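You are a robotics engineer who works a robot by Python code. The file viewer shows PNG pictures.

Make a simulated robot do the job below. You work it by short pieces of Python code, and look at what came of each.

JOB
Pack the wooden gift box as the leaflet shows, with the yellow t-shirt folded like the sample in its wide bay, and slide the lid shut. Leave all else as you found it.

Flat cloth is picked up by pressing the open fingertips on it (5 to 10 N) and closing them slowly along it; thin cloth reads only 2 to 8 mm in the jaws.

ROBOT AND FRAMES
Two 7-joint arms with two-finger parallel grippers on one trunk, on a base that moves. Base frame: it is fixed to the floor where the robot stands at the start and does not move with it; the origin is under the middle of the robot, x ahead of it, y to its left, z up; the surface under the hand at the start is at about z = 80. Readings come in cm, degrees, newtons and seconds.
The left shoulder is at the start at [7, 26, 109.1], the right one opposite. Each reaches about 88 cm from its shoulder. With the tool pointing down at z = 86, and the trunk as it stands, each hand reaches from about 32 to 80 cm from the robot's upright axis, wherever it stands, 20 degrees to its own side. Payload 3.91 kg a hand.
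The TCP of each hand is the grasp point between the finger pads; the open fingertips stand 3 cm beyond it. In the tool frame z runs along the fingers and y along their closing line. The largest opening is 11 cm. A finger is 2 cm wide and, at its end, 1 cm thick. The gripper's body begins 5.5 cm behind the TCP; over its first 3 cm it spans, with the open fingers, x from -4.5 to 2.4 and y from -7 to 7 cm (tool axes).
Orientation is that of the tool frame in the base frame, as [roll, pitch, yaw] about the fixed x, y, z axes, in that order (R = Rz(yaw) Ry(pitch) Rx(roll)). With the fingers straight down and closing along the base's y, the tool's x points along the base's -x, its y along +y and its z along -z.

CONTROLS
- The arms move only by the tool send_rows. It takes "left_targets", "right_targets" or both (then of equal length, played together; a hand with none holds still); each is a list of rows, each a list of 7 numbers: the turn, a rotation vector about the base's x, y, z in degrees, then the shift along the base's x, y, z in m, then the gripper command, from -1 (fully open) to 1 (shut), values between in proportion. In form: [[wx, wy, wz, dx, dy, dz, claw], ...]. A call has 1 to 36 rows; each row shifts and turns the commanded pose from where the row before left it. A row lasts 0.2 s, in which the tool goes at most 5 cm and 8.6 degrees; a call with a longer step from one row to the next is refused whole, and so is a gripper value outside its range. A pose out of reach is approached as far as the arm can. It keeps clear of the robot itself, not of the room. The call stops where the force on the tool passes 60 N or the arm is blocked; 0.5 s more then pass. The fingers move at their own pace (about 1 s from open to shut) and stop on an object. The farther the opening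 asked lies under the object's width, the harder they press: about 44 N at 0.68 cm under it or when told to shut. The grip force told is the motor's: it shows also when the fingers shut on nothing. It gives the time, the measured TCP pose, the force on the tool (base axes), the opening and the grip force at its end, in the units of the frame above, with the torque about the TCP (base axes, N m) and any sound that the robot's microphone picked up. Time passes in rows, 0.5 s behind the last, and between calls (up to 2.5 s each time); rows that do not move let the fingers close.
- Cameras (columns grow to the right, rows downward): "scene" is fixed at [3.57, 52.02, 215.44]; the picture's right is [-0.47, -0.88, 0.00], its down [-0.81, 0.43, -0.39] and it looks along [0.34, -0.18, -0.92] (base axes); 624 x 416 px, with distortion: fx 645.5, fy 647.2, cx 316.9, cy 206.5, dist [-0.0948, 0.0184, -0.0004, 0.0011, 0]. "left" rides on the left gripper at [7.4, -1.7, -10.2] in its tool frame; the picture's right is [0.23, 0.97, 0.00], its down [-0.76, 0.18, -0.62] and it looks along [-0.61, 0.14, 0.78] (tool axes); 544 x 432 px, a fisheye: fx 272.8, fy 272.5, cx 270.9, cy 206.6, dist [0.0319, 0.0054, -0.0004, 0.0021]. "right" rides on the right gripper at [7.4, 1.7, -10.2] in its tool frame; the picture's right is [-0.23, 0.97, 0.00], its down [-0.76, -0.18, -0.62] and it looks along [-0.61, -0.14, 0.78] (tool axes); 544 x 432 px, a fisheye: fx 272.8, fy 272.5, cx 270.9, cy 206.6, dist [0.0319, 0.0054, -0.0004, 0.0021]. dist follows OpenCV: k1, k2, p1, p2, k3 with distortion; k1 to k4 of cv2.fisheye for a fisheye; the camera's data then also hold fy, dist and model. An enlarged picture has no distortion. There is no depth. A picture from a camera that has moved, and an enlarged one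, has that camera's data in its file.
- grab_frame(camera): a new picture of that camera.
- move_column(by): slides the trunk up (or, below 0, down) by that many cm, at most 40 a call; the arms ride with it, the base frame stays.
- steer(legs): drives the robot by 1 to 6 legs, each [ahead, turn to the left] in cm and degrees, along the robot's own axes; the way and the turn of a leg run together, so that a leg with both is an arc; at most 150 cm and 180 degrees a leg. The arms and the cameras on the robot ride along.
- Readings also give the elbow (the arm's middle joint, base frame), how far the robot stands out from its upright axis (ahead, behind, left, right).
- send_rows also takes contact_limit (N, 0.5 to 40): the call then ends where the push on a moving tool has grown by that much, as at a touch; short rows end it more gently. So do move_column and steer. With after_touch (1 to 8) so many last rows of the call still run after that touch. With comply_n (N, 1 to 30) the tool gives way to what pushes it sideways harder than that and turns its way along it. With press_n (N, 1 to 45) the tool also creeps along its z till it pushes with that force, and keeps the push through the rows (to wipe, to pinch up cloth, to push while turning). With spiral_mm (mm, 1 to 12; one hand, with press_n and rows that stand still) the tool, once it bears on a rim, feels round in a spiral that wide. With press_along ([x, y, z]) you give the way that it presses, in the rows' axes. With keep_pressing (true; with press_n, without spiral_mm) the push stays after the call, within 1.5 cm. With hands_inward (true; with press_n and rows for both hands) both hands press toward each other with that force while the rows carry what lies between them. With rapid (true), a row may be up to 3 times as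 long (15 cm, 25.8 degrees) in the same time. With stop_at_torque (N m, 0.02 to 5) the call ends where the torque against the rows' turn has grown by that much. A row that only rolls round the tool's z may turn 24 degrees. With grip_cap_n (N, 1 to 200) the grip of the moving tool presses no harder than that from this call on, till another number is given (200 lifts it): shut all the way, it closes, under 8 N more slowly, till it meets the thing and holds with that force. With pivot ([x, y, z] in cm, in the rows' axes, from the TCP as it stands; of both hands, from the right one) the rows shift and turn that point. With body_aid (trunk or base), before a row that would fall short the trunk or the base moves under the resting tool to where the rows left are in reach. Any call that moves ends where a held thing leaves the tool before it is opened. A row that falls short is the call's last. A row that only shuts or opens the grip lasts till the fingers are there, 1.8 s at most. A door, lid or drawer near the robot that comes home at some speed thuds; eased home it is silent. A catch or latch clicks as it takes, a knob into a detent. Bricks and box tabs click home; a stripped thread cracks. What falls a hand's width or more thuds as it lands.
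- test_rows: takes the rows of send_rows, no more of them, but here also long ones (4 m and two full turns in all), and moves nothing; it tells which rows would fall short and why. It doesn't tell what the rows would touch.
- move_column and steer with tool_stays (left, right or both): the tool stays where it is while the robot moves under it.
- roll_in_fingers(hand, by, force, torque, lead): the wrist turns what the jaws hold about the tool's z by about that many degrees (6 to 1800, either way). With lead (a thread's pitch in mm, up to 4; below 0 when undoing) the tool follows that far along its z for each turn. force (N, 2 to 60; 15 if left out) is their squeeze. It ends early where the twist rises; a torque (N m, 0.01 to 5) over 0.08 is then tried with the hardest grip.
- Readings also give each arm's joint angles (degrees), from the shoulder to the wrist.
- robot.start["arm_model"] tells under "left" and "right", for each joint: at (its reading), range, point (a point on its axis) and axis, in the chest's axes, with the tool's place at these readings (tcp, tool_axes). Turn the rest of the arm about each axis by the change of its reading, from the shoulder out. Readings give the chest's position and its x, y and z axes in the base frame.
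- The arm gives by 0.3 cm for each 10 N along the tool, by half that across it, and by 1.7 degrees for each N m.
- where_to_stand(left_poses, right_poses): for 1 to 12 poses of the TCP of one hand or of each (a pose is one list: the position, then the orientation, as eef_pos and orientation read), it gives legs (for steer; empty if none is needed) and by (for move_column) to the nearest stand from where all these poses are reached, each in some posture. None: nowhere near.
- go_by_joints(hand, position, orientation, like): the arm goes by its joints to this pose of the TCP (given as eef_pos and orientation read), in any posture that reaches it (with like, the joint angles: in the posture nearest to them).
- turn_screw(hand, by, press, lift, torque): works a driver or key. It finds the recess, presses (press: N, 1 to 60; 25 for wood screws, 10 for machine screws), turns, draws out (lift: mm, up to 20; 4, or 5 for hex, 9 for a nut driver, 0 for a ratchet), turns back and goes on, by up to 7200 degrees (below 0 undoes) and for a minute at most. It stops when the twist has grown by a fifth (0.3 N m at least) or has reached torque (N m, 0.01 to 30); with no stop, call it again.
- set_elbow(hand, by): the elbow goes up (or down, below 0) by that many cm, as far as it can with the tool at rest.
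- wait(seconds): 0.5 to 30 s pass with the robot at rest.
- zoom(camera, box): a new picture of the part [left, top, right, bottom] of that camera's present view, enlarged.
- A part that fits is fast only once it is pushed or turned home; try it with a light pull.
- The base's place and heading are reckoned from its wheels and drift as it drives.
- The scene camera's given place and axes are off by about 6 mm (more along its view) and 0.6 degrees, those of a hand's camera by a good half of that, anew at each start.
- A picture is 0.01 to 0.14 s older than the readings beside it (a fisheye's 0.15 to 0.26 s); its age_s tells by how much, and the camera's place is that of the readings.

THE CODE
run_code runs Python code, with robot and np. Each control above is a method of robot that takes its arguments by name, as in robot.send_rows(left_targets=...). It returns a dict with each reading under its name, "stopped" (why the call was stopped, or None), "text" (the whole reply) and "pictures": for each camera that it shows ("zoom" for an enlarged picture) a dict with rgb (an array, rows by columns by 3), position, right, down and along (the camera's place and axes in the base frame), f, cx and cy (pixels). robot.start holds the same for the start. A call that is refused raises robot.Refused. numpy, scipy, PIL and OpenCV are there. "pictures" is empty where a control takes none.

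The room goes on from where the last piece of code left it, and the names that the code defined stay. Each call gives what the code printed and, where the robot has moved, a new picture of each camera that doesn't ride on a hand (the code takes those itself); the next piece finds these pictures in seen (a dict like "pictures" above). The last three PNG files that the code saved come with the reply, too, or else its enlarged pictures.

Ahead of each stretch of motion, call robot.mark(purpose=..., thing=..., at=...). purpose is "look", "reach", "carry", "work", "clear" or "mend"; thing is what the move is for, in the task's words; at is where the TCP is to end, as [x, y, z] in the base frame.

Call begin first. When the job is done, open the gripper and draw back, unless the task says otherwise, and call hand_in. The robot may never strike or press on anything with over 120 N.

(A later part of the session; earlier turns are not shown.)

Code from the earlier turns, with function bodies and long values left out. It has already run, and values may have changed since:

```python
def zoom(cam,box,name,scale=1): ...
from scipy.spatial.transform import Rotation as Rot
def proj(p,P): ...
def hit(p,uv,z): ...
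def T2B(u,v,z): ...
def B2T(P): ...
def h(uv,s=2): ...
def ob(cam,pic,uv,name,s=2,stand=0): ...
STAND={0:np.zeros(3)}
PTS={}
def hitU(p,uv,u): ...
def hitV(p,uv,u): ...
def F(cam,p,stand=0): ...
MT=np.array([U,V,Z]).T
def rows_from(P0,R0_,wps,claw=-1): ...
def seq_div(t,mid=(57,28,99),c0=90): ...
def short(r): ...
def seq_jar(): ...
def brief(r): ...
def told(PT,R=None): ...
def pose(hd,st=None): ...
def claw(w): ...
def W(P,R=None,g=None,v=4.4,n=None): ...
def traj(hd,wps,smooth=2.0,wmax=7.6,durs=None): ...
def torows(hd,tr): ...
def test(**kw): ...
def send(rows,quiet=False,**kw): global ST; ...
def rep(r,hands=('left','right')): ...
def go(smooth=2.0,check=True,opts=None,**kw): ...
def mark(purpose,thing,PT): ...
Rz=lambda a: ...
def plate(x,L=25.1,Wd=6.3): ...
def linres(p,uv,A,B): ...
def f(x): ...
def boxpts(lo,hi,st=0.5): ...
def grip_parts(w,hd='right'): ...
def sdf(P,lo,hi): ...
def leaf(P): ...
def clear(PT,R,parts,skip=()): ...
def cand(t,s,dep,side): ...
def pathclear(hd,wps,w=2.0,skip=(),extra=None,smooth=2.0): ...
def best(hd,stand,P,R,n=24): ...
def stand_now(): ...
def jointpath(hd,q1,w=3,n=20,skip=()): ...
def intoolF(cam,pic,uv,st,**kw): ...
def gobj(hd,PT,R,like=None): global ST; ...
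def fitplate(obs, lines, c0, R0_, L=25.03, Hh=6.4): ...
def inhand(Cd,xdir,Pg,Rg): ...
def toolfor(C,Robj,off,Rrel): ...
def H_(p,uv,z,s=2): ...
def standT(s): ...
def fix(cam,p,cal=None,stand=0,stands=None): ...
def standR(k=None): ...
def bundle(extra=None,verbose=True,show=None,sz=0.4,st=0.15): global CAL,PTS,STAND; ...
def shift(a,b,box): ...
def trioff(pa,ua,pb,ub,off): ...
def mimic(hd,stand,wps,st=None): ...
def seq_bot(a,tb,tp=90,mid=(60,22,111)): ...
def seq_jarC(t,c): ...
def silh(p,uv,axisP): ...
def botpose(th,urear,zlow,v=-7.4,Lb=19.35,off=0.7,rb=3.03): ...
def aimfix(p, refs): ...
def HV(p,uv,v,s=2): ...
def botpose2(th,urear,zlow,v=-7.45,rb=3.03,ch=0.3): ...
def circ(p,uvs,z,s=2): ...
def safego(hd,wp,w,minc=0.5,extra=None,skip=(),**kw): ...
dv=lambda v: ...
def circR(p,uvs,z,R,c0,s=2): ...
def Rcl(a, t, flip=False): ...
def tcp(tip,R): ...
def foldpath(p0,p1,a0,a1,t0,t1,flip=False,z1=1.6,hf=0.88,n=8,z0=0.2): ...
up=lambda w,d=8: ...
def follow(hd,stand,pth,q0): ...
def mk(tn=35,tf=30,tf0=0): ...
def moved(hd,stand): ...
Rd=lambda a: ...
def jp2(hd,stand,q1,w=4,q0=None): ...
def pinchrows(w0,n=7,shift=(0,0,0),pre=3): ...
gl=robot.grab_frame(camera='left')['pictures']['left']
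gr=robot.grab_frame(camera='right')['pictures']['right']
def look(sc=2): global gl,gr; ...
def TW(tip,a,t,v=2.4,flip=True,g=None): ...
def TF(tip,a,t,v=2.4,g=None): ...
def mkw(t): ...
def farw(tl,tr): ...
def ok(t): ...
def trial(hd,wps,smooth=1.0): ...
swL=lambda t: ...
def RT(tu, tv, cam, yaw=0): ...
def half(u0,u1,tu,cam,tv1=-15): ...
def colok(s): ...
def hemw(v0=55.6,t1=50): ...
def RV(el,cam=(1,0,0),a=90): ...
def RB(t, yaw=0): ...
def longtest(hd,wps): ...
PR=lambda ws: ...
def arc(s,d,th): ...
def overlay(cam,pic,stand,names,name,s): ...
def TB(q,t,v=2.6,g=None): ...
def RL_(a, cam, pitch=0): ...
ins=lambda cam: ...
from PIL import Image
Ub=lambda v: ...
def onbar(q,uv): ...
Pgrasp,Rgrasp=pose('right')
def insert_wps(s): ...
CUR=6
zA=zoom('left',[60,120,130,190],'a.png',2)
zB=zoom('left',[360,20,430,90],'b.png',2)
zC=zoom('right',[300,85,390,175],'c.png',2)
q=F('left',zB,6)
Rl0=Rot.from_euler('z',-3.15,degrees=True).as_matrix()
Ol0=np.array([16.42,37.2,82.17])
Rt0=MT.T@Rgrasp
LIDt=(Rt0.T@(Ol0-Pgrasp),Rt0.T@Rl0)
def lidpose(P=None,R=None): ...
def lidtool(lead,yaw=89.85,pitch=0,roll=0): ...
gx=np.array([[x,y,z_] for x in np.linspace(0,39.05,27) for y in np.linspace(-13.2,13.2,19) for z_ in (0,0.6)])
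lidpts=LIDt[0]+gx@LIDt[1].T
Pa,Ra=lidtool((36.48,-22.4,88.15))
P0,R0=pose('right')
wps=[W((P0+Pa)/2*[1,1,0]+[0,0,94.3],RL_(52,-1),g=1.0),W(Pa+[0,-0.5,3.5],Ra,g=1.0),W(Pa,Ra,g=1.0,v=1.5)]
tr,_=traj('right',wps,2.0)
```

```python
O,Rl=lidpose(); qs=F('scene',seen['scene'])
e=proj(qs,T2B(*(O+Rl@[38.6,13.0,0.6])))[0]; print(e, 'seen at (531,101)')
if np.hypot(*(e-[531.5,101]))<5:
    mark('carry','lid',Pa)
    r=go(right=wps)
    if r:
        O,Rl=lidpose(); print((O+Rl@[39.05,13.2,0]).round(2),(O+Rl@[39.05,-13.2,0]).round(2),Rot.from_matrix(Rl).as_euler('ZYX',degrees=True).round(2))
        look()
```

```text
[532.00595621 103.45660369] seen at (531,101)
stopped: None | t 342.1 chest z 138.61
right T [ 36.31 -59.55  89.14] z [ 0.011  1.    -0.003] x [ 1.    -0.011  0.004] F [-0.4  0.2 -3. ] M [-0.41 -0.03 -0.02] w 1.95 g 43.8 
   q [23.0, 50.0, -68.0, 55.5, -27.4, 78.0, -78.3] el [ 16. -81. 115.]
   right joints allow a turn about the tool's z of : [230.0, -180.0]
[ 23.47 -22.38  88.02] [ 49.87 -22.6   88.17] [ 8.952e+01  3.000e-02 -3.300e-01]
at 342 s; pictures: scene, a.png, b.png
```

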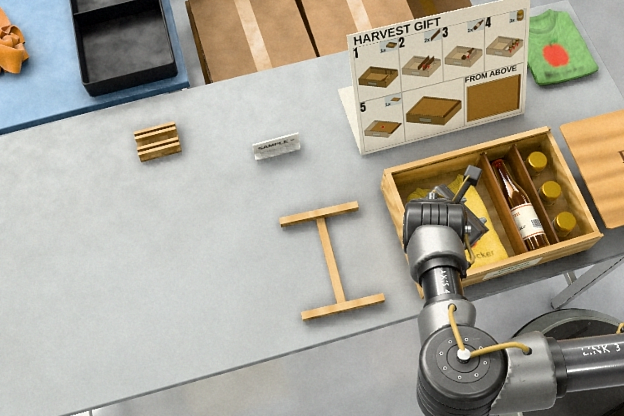

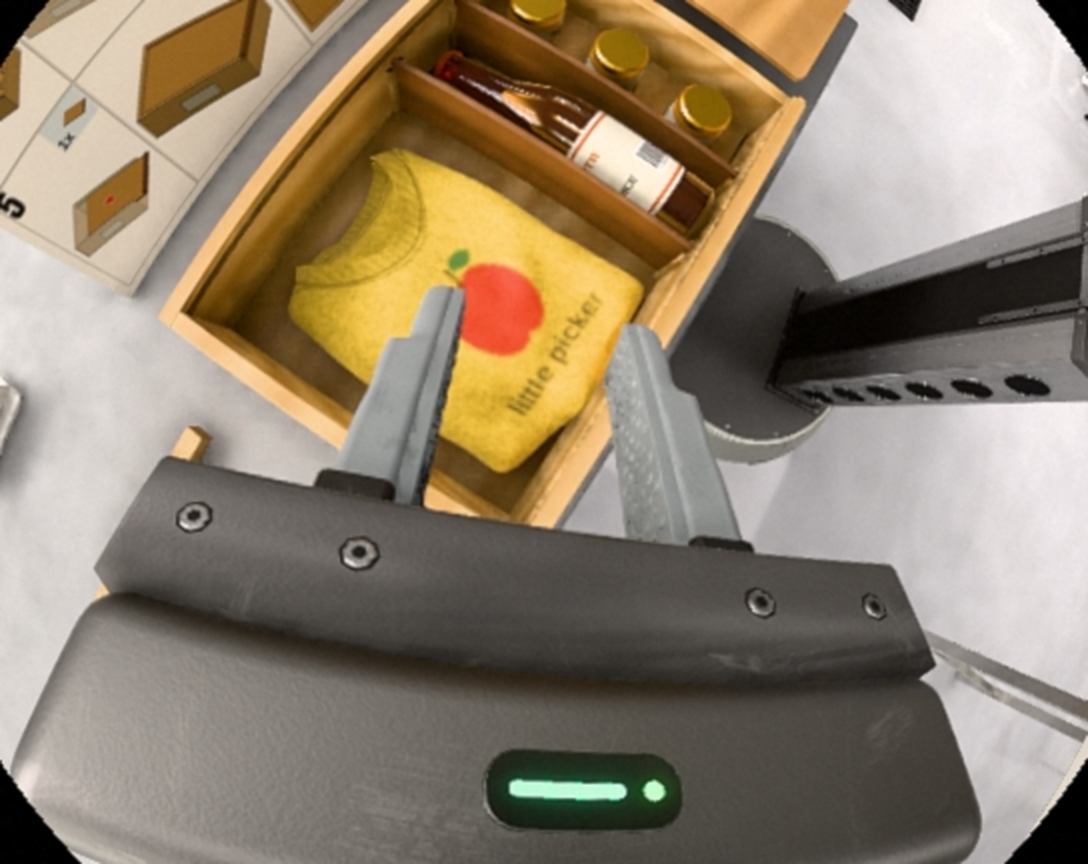

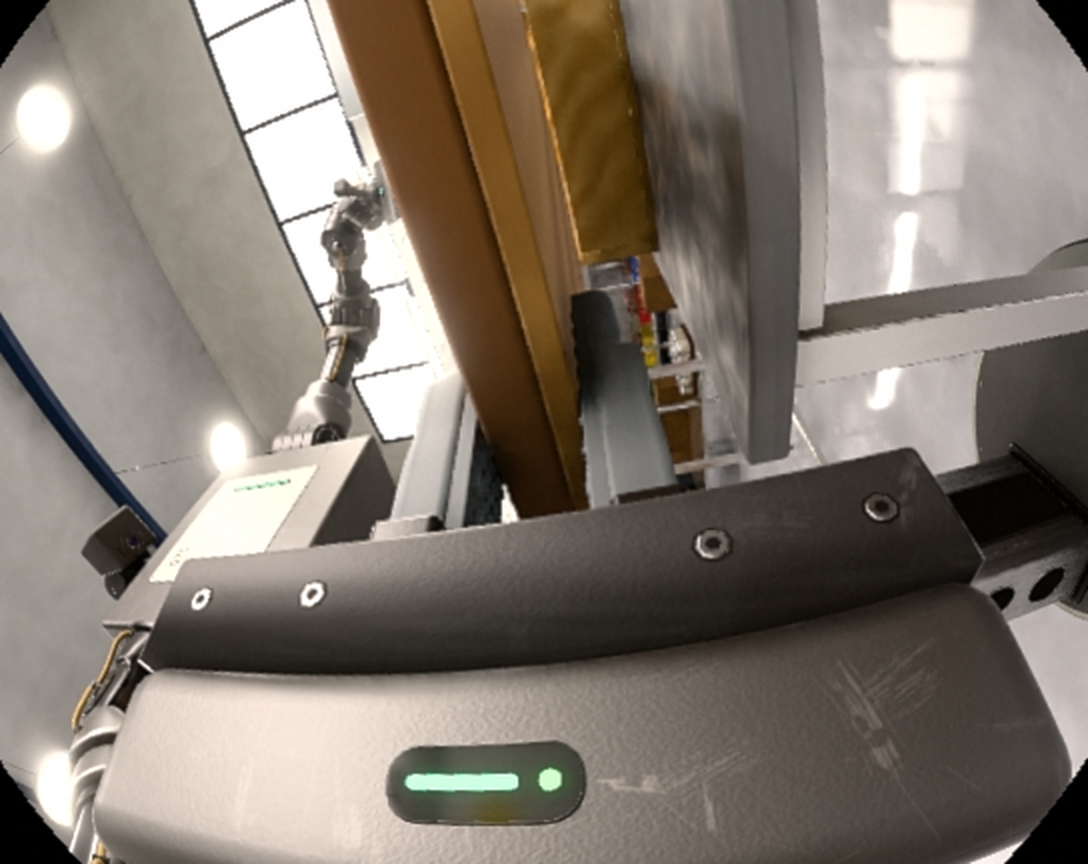

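```python
zR1=zoom('right',[265,100,315,150],'a.png',2)
zR2=zoom('right',[235,0,285,50],'b.png',2)
zL1=zoom('left',[370,10,430,70],'c.png',2)
```

```text
at 342 s; pictures: a.png, b.png, c.png
```

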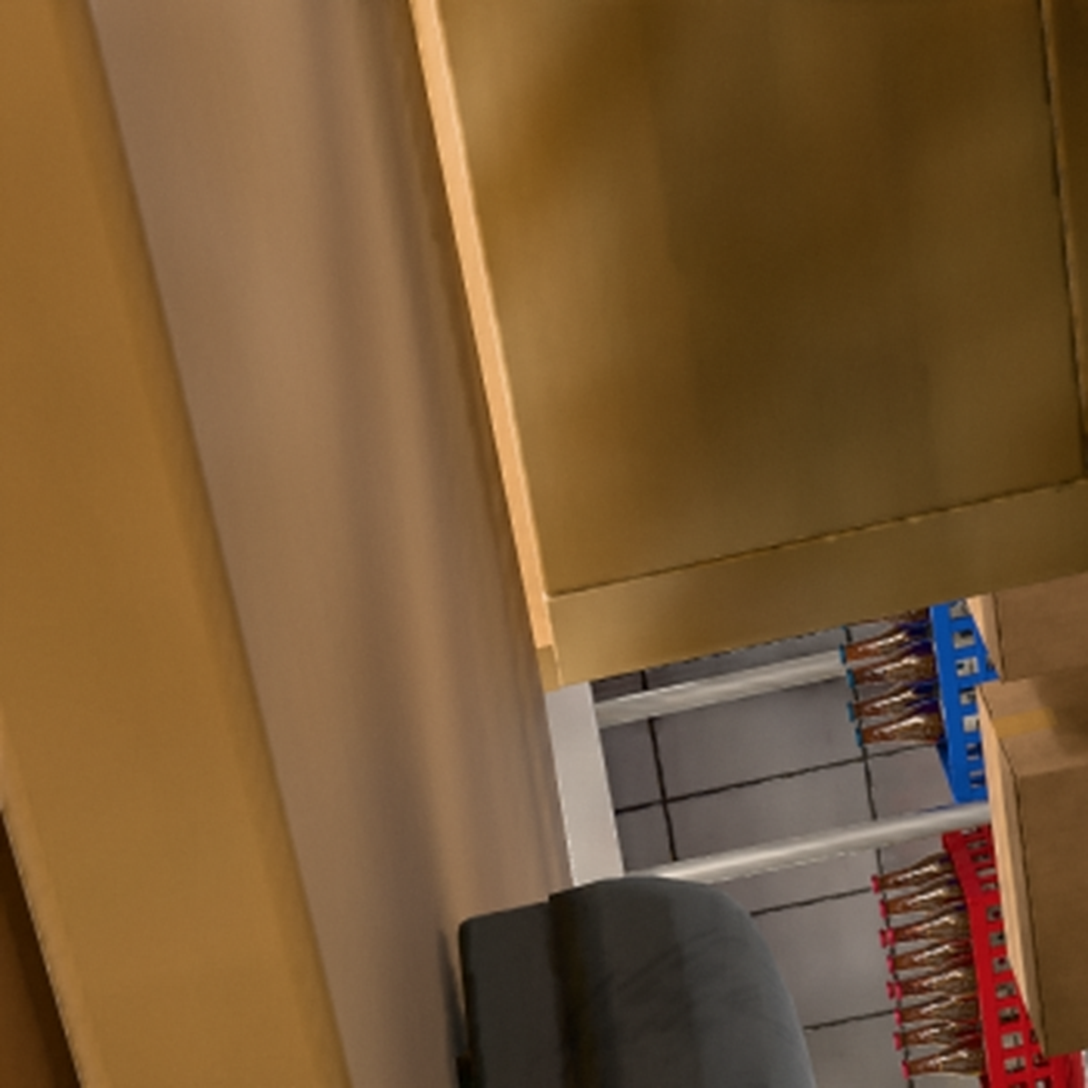

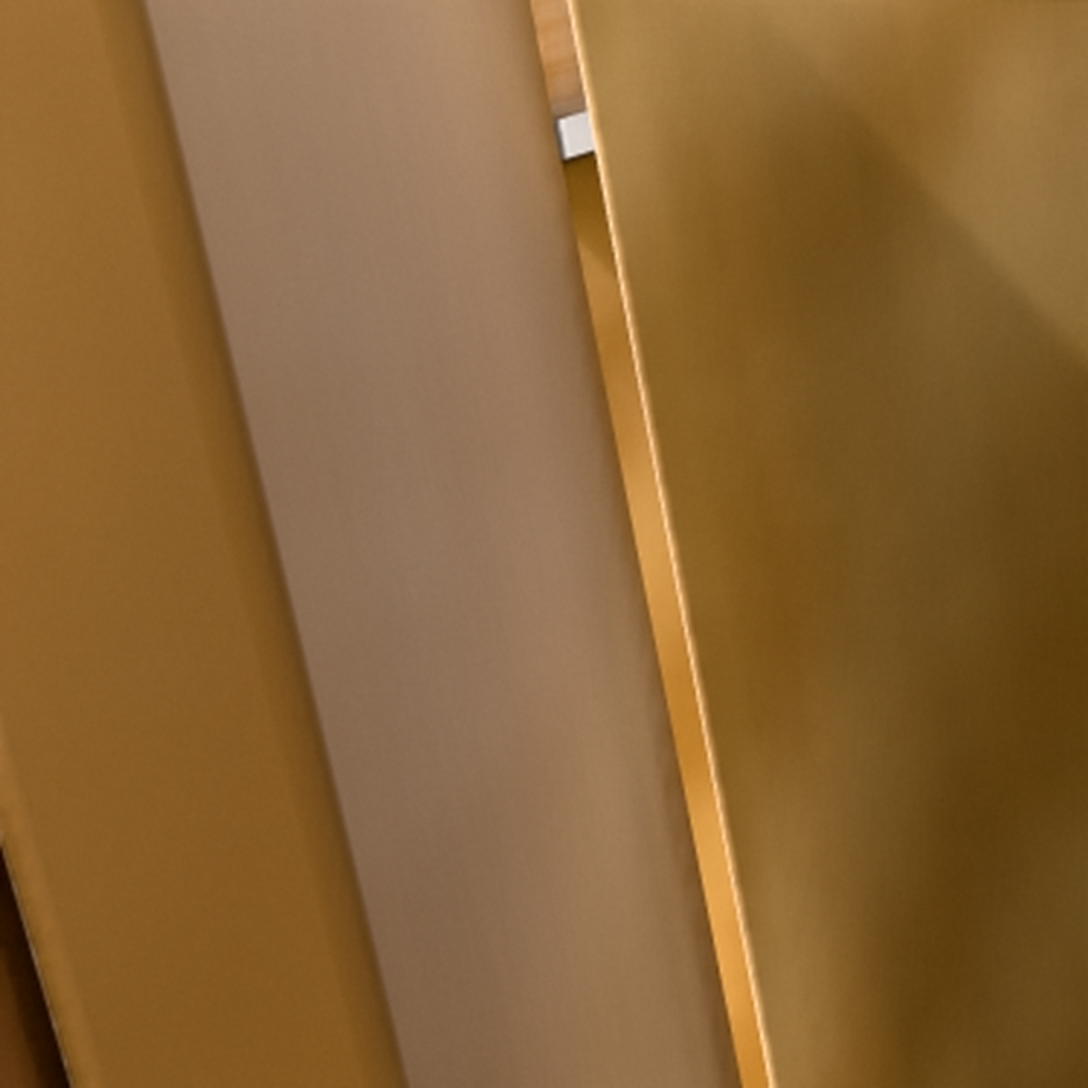

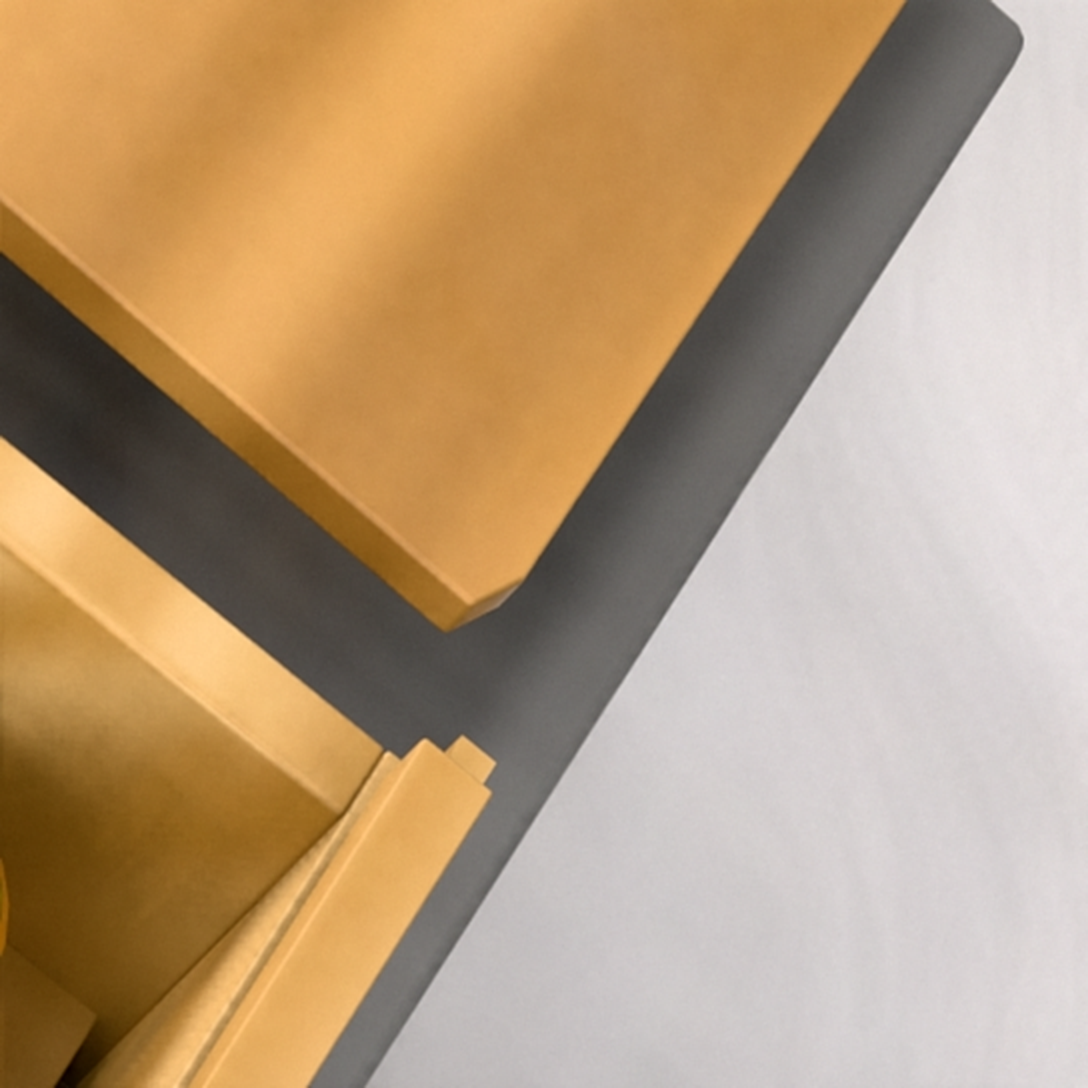

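```python
zS1=zoom('scene',[520,105,592,153],'a.png',2)
zS2=zoom('scene',[552,205,624,253],'b.png',2)
zS3=zoom('scene',[414,105,624,245],'c.png',2)
```

```text
at 342 s; pictures: a.png, b.png, c.png
```

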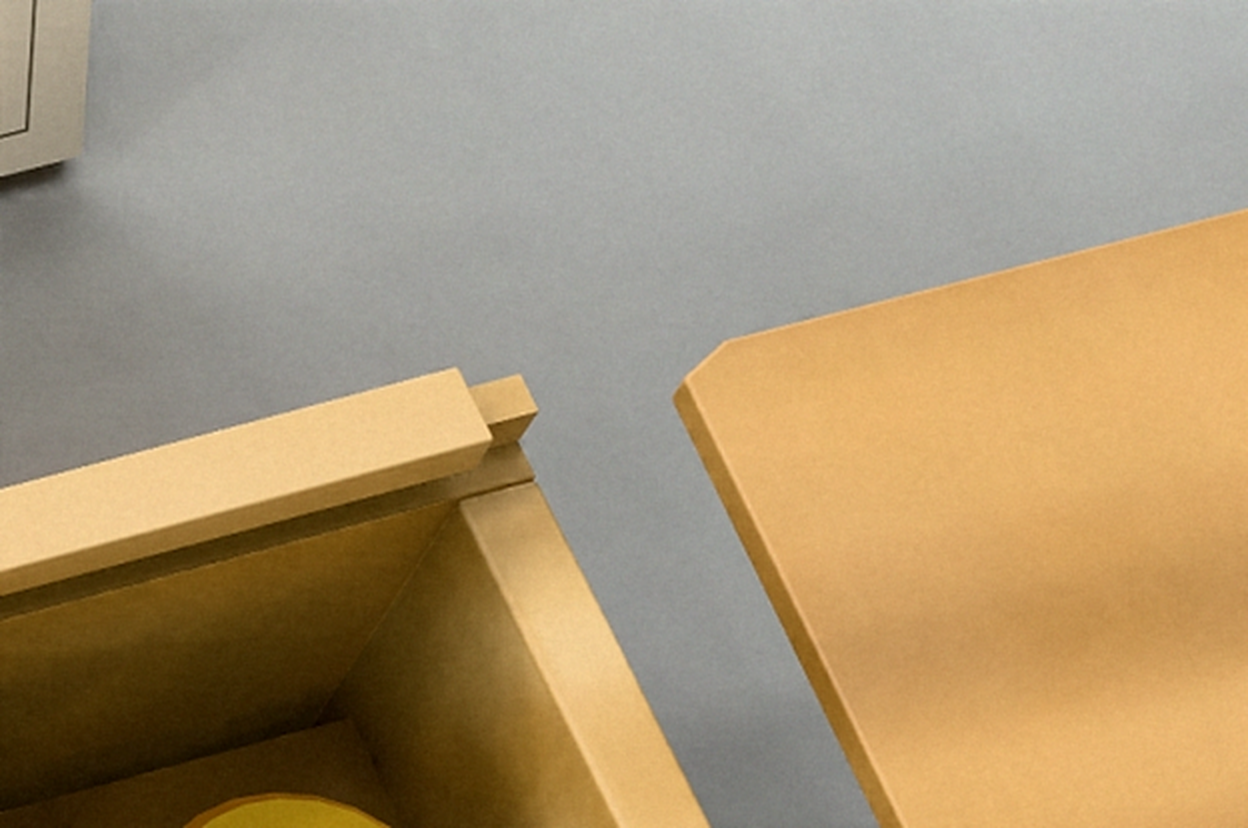

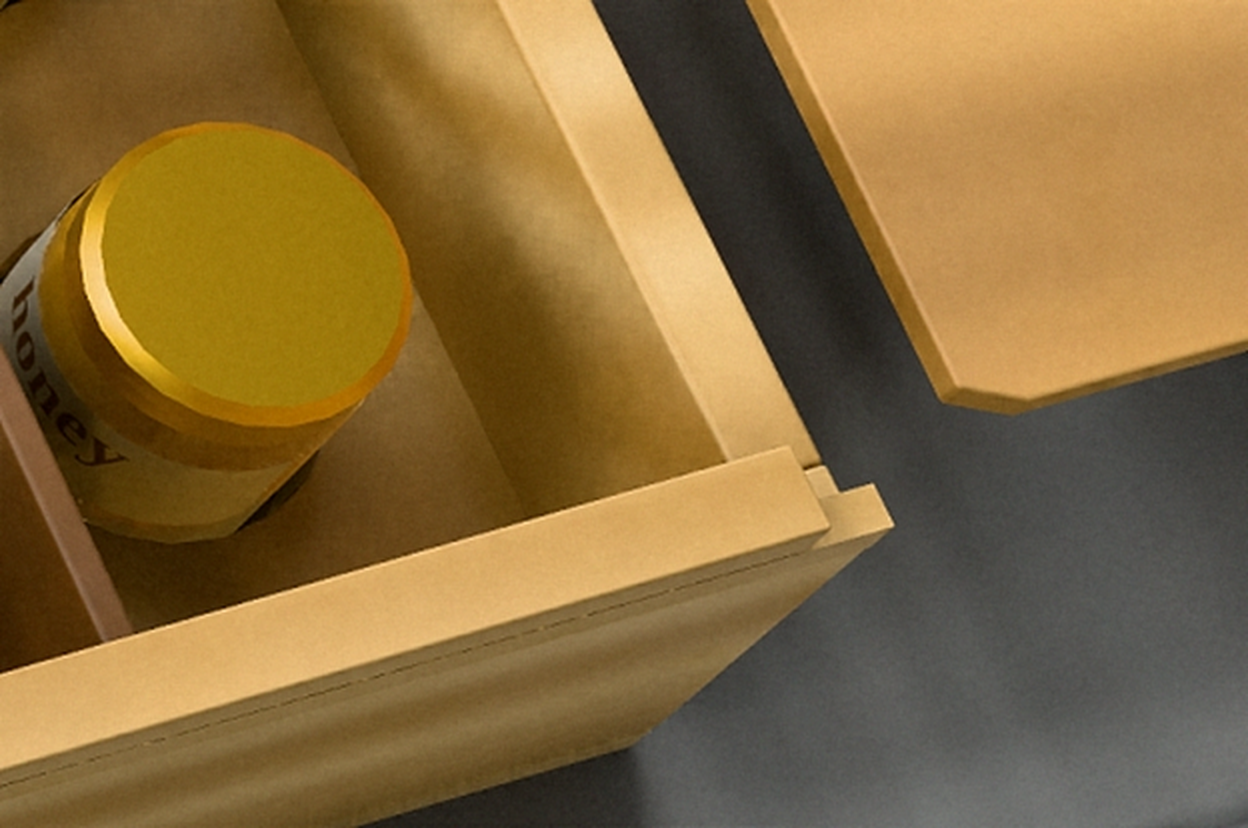

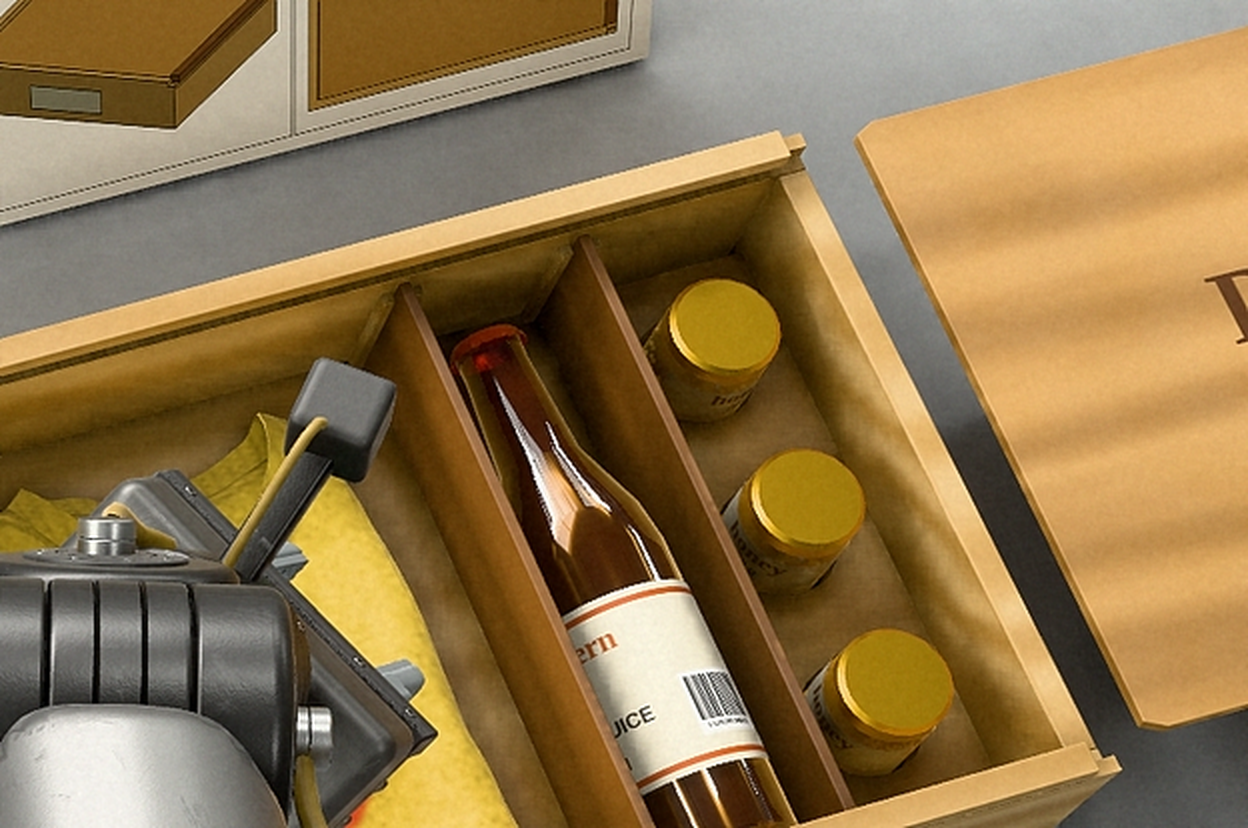

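```python
def H(cam,p,uv,z_): return B2T(hit(F(cam,p,CUR if cam!='scene' else 0),h(uv,2),z_))
far=[H('scene',zS1,uv,88.65) for uv in [(685,377),(725,341),(1248,209)]]; near=[H('scene',zS2,uv,88.54) for uv in [(957,387),(1022,400),(1248,338)]]
gF=H('scene',zS1,(538,411),88.57); gN=H('scene',zS2,(874,484),88.57)
print('far',np.round(far,2),'guide',gF.round(2)); print('near',np.round(near,2),'guide',gN.round(2))
nl=[H('left',zL1,uv,88.54) for uv in [(470,604),(522,582),(905,0),(0,197)]]; gNl=H('left',zL1,(462,736),88.57)
print('left cam',np.round(nl,2),gNl.round(2))
ang=lambda a,b:np.degrees(np.arctan2(b[1]-a[1],b[0]-a[0]))
print('lead edge dir',ang(near[0],far[0]),'guides dir',ang(gN,gF))
print('far side',ang(far[2],far[1]),'near side',ang(near[2],near[1]),'left cam side',ang(nl[2],nl[1]))
bf=[H('scene',zS1,uv,89.4) for uv in [(458,367),(0,488)]]; bn=[H('scene',zS2,uv,89.4) for uv in [(788,446),(0,675)]]
print('box far',ang(*bf),'box near',ang(*bn), 'box long',ang(B2T(PTS['bFRo']),B2T(PTS['bFLo'])),ang(B2T(PTS['bNRo']),B2T(PTS['bNLo'])))
a,b=H('scene',zS3,(873,121),88.65),H('scene',zS3,(1248,27),88.65); c,d=H('scene',zS3,(779,130),89.4),H('scene',zS3,(0,338),89.4); print(ang(b,a),ang(c,d))
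```

```text
far [[ 49.75 -22.65  88.65]
 [ 50.11 -23.41  88.65]
 [ 50.   -31.18  88.65]] guide [ 49.86 -20.55  88.57]
near [[ 24.14 -22.21  88.54]
 [ 23.74 -22.93  88.54]
 [ 23.7  -26.09  88.54]] guide [ 23.22 -20.57  88.57]
left cam [[ 23.91 -22.07  88.54]
 [ 23.47 -22.82  88.54]
 [ 23.28 -33.38  88.54]
 [ 32.19 -22.23  88.54]] [ 23.04 -20.46  88.57]
lead edge dir -0.988978458714007 guides dir 0.04184435842071042
far side 89.17227784535591 near side 89.22312439932344 left cam side 88.95813998476699
box far 89.85962004605146 box near 90.06553302709843 box long 90.08352004976788 89.93012263442212
89.0757948803963 90.01788727913122
at 342 s; pictures: none, as the robot has not moved
```

```python
def setlid(lead,yaw,pitch,roll):
    global LIDt
    P,R=pose('right'); Rt=MT.T@R; Rl=Rot.from_euler('ZYX',[yaw,pitch,roll],degrees=True).as_matrix(); O=np.array(lead)-Rl@np.array([39.05,0,0])
    LIDt=(Rt.T@(O-P),Rt.T@Rl); print('LIDt',LIDt[0].round(2))
def lidrep():
    O,Rl=lidpose(); print('lead',(O+Rl@[39.05,0,0]).round(2),'rear',O.round(2),'ypr',Rot.from_matrix(Rl).as_euler('ZYX',degrees=True).round(2))
setlid((36.88,-22.32,88.0),89.1,0.16,-0.25); lidrep()
Pb,Rb=lidtool((36.48,-20.9,88.1),90.0,0,0.05); Pc,Rc_=lidtool((36.48,-20.0,88.05),90.0,0,0.05); Pd,Rd_=lidtool((36.48,-19.85,87.7),90.0,0.3,0.05)
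mark('work','lid',Pd)
r=go(right=[W(Pb,Rb,g=1.0,v=0.5),W(Pc,Rc_,g=1.0,v=0.5),W(Pd,Rd_,g=1.0,v=0.2,n=2)],smooth=1.0,opts=dict(contact_limit=4))
if r:
    lidrep()
    zR1=zoom('right',[265,100,315,150],'a.png',1)
    zR2=zoom('right',[235,0,285,50],None,1) if False else robot.zoom(camera='right',box=[235,0,285,50])['pictures']['zoom']
    Image.fromarray(np.hstack([zR1['rgb'],zR2['rgb']]).astype(np.uint8)).save('a.png')
    zS1=zoom('scene',[520,105,592,153],'b.png',2)
    zS2=zoom('scene',[552,205,624,253],'c.png',2)
```

```text
LIDt [-0.03  1.04 -1.81]
lead [ 36.88 -22.32  88.  ] rear [ 36.27 -61.37  88.11] ypr [89.1   0.16 -0.25]
stopped: None | t 344.5 chest z 138.61
right T [ 36.47 -57.    89.03] z [-0.006  1.    -0.003] x [ 1.     0.006 -0.007] F [-0.3  0.3 -3. ] M [-0.47 -0.05  0.01] w 1.95 g 44.1 
   q [23.4, 48.6, -67.6, 57.5, -27.8, 74.9, -77.3] el [ 16. -80. 114.]
   right joints allow a turn about the tool's z of : [240.0, -190.0]
lead [ 36.38 -19.76  87.89] rear [ 36.45 -58.81  88.  ] ypr [90.1   0.16  0.35]
at 345 s; pictures: scene, a.png, b.png, c.png
```

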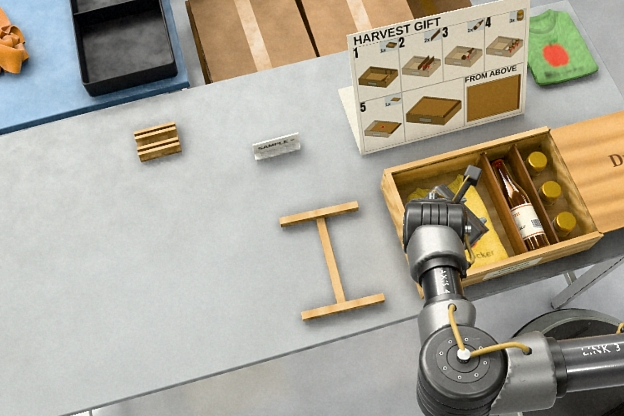

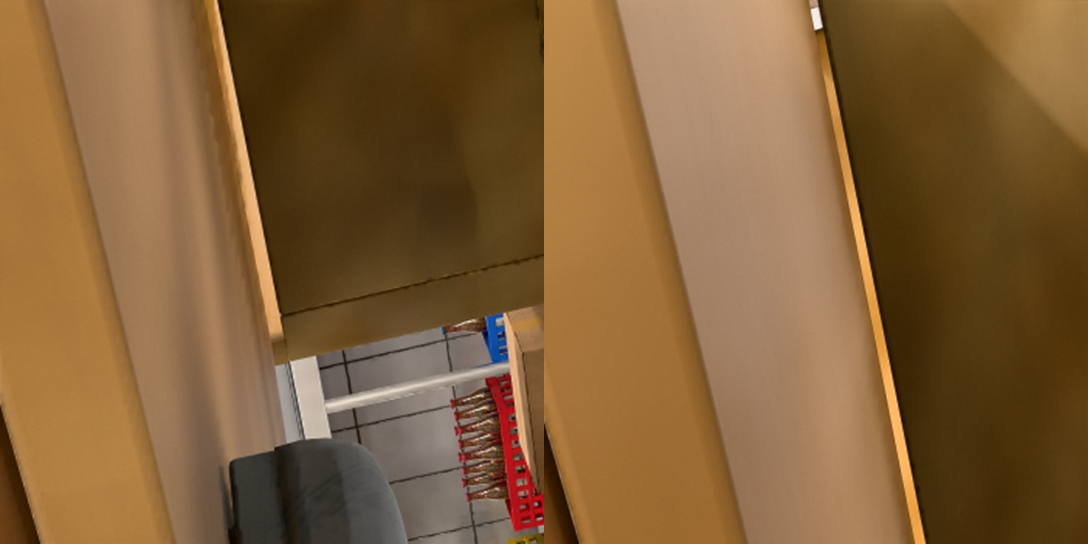

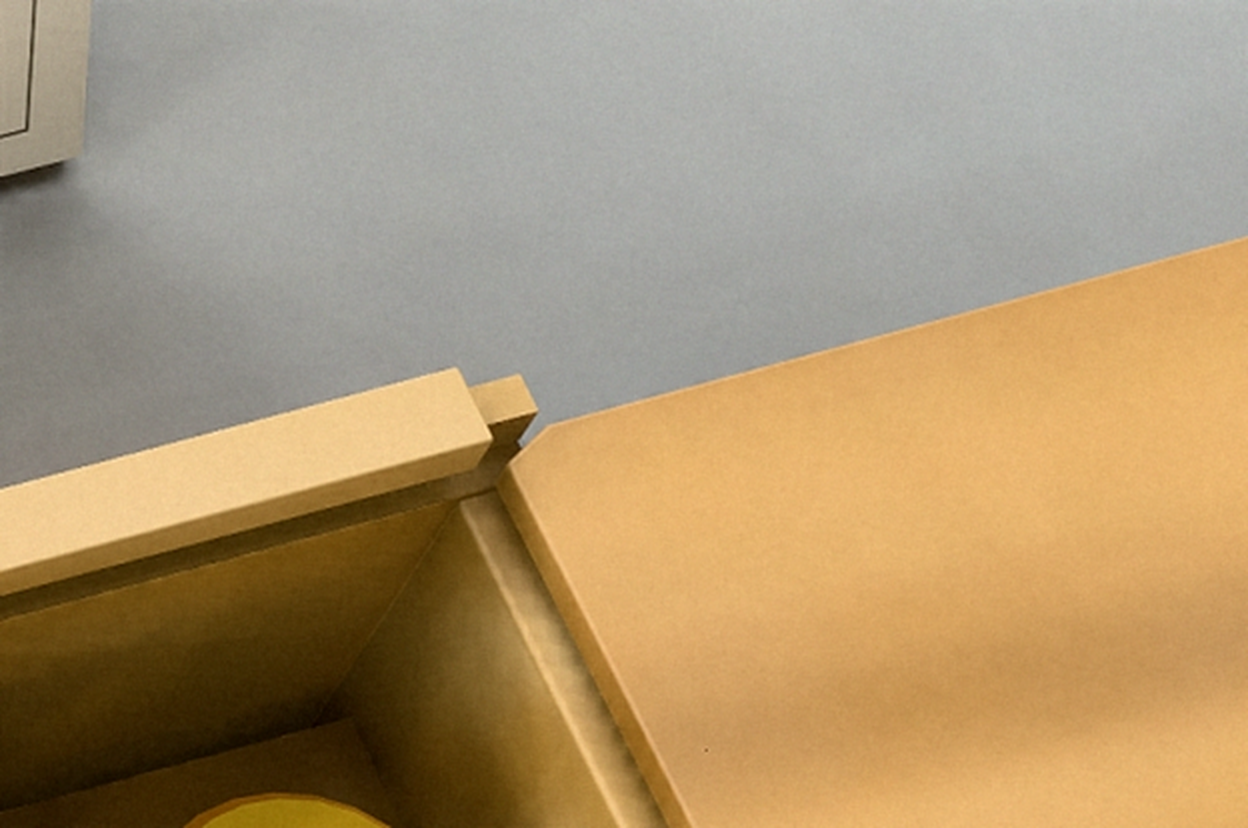

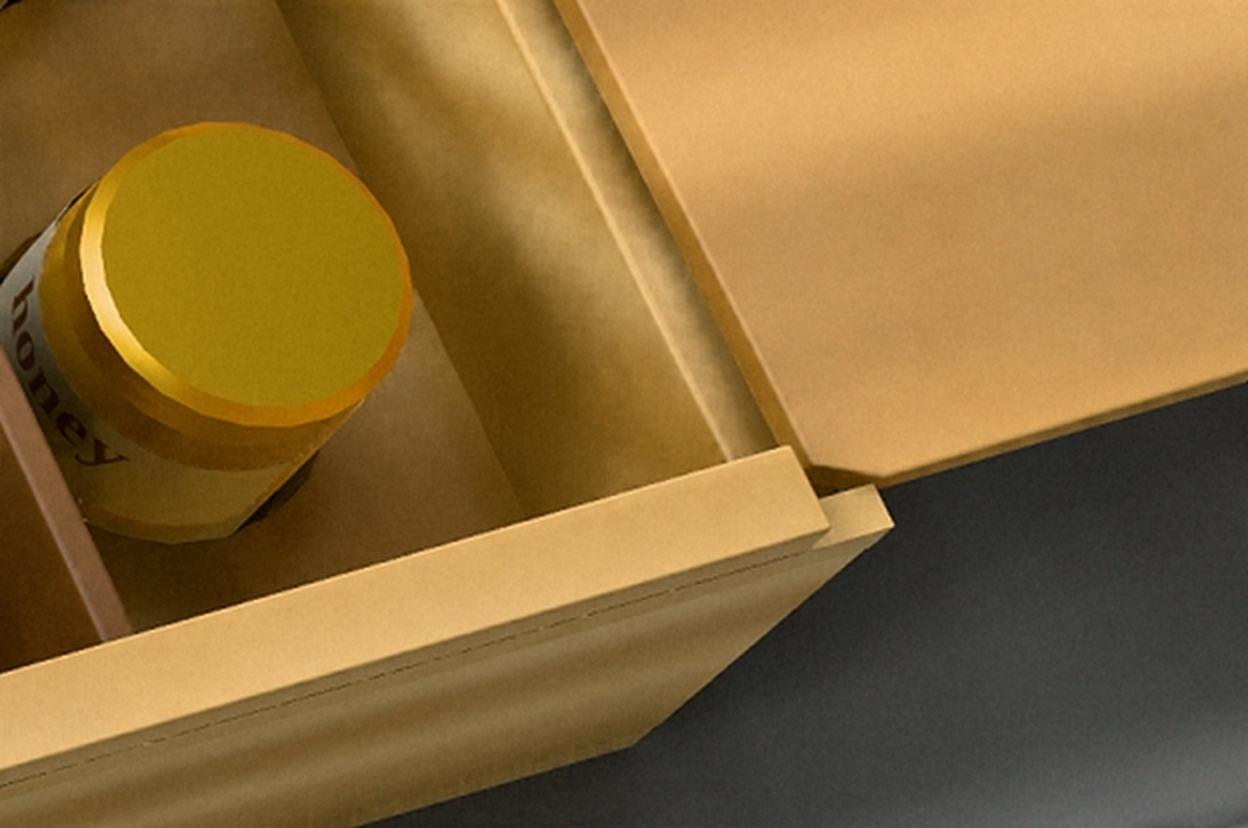

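```python
Pe,Re=lidtool((36.46,-19.75,87.5),90.05,0.5,0.1); Pf,Rf=lidtool((36.46,-16.0,87.55),90.05,0.42,0.1)
mark('work','lid',Pf)
r=go(right=[W(Pe,Re,g=1.0,v=0.2,n=3),W(Pf,Rf,g=1.0,v=0.4)],smooth=1.0,opts=dict(contact_limit=4))
def lidlook():
    global zR1,zR2,zS1,zS2,zS3
    lidrep()
    zR1=robot.zoom(camera='right',box=[255,110,325,180])['pictures']['zoom']
    zR2=robot.zoom(camera='right',box=[235,0,305,70])['pictures']['zoom']
    Image.fromarray(np.hstack([zR1['rgb'],zR2['rgb']]).astype(np.uint8)).save('a.png')
    zS1=robot.zoom(camera='scene',box=[520,105,592,153])['pictures']['zoom']
    zS2=robot.zoom(camera='scene',box=[552,205,624,253])['pictures']['zoom']
    Image.fromarray(np.vstack([zS1['rgb'],zS2['rgb']]).astype(np.uint8)).resize((936,1242),Image.LANCZOS).save('b.png')
if r: lidlook()
```

```text
stopped: None | t 347.7 chest z 138.61
right T [ 36.58 -53.3   88.87] z [-0.006  1.    -0.007] x [ 1.     0.006 -0.005] F [-0.2  0.2 -2.5] M [-0.36 -0.1  -0.01] w 1.95 g 44.0 
   q [22.3, 46.7, -64.9, 61.3, -27.4, 69.0, -76.1] el [ 16. -79. 113.]
   right joints allow a turn about the tool's z of : [300.0, -180.0]
lead [ 36.49 -16.06  87.6 ] rear [ 36.56 -55.11  87.85] ypr [90.1   0.36  0.25]
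at 348 s; pictures: scene, a.png, b.png
```

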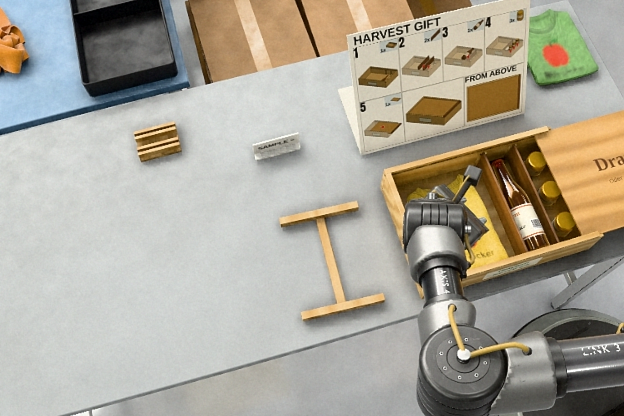

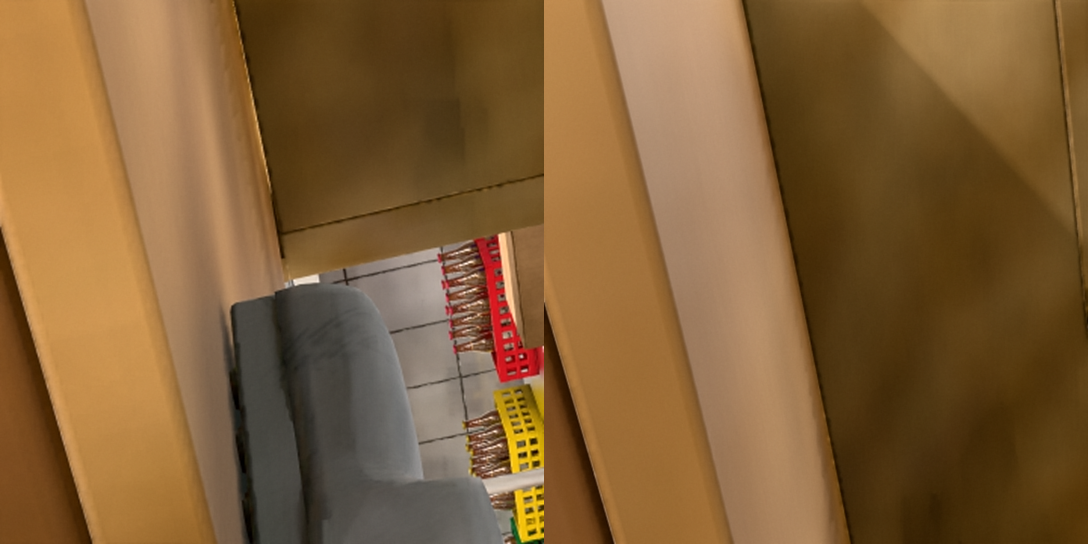

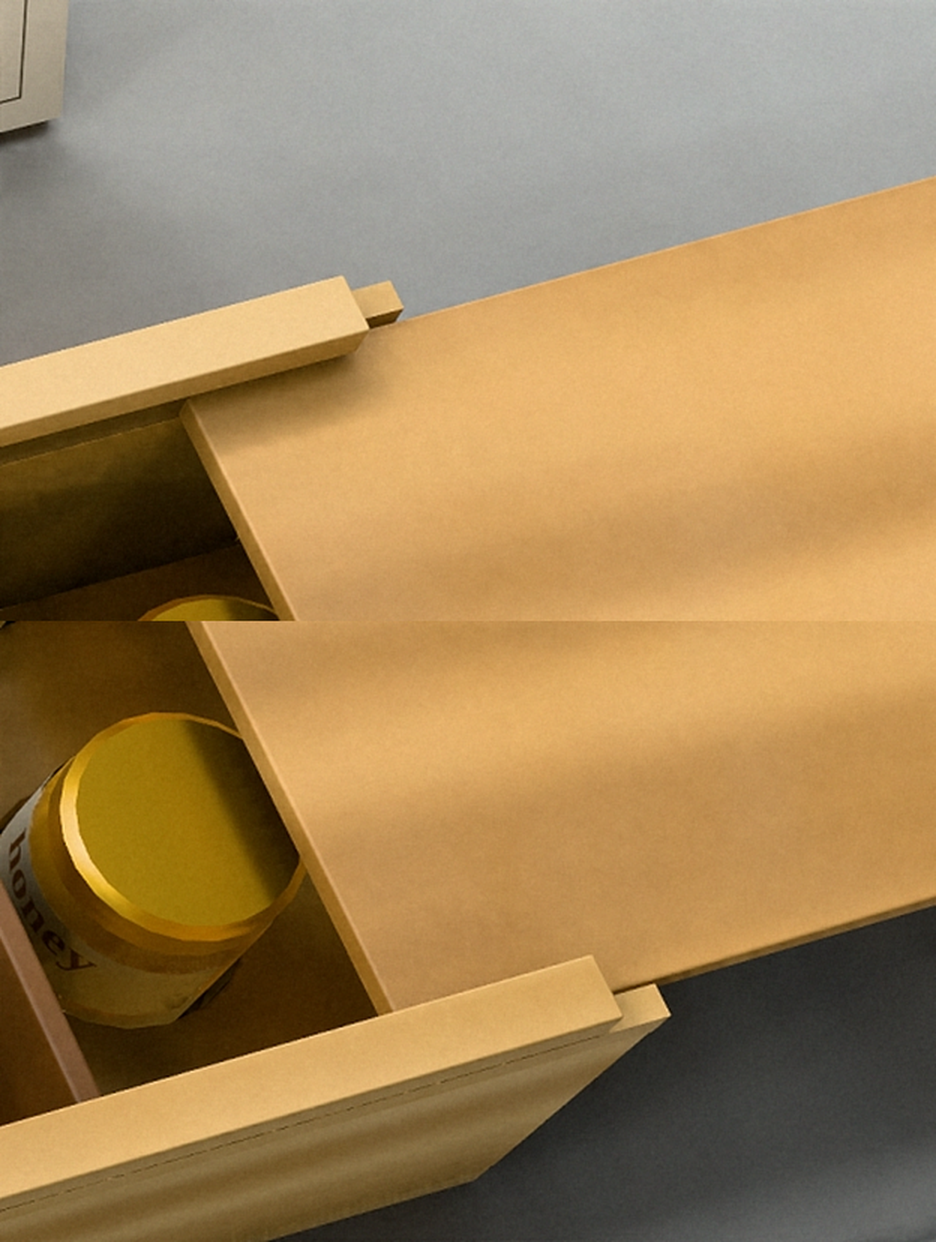

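```python
Pg_,Rg_=lidtool((36.47,-5.0,87.68),90.05,0.22,0.1); Ph,Rh=lidtool((36.46,13.4,87.75),90.03,0.1,0.05)
print(Pg_,Ph)
mark('work','lid',Ph)
r=go(right=[W(Pg_,Rg_,g=1.0,v=1.2),W(Ph,Rh,g=1.0,v=1.2)],smooth=1.0,opts=dict(contact_limit=6))
if r:
    lidrep(); look()
    zS3=zoom('scene',[384,105,624,265],'c.png',2)
```

```text
[ 36.52288408 -42.23580724  88.85904536] [ 36.49898344 -23.8382116   88.85107367]
stopped: None | t 360.3 chest z 138.61
right T [ 36.56 -23.74  88.87] z [-0.006  1.    -0.007] x [1.    0.006 0.   ] F [-0.5  0.4 -3. ] M [-0.34 -0.01 -0.03] w 1.95 g 44.3 
   q [25.2, 19.7, -63.3, 64.1, -22.0, 39.3, -71.8] el [ 18. -63. 106.]
   right joints allow a turn about the tool's z of : [290.0, -170.0]
lead [36.47 13.49 87.6 ] rear [ 36.54 -25.56  87.85] ypr [ 9.01e+01  3.60e-01 -5.00e-02]
at 360 s; pictures: scene, a.png, b.png, c.png
```

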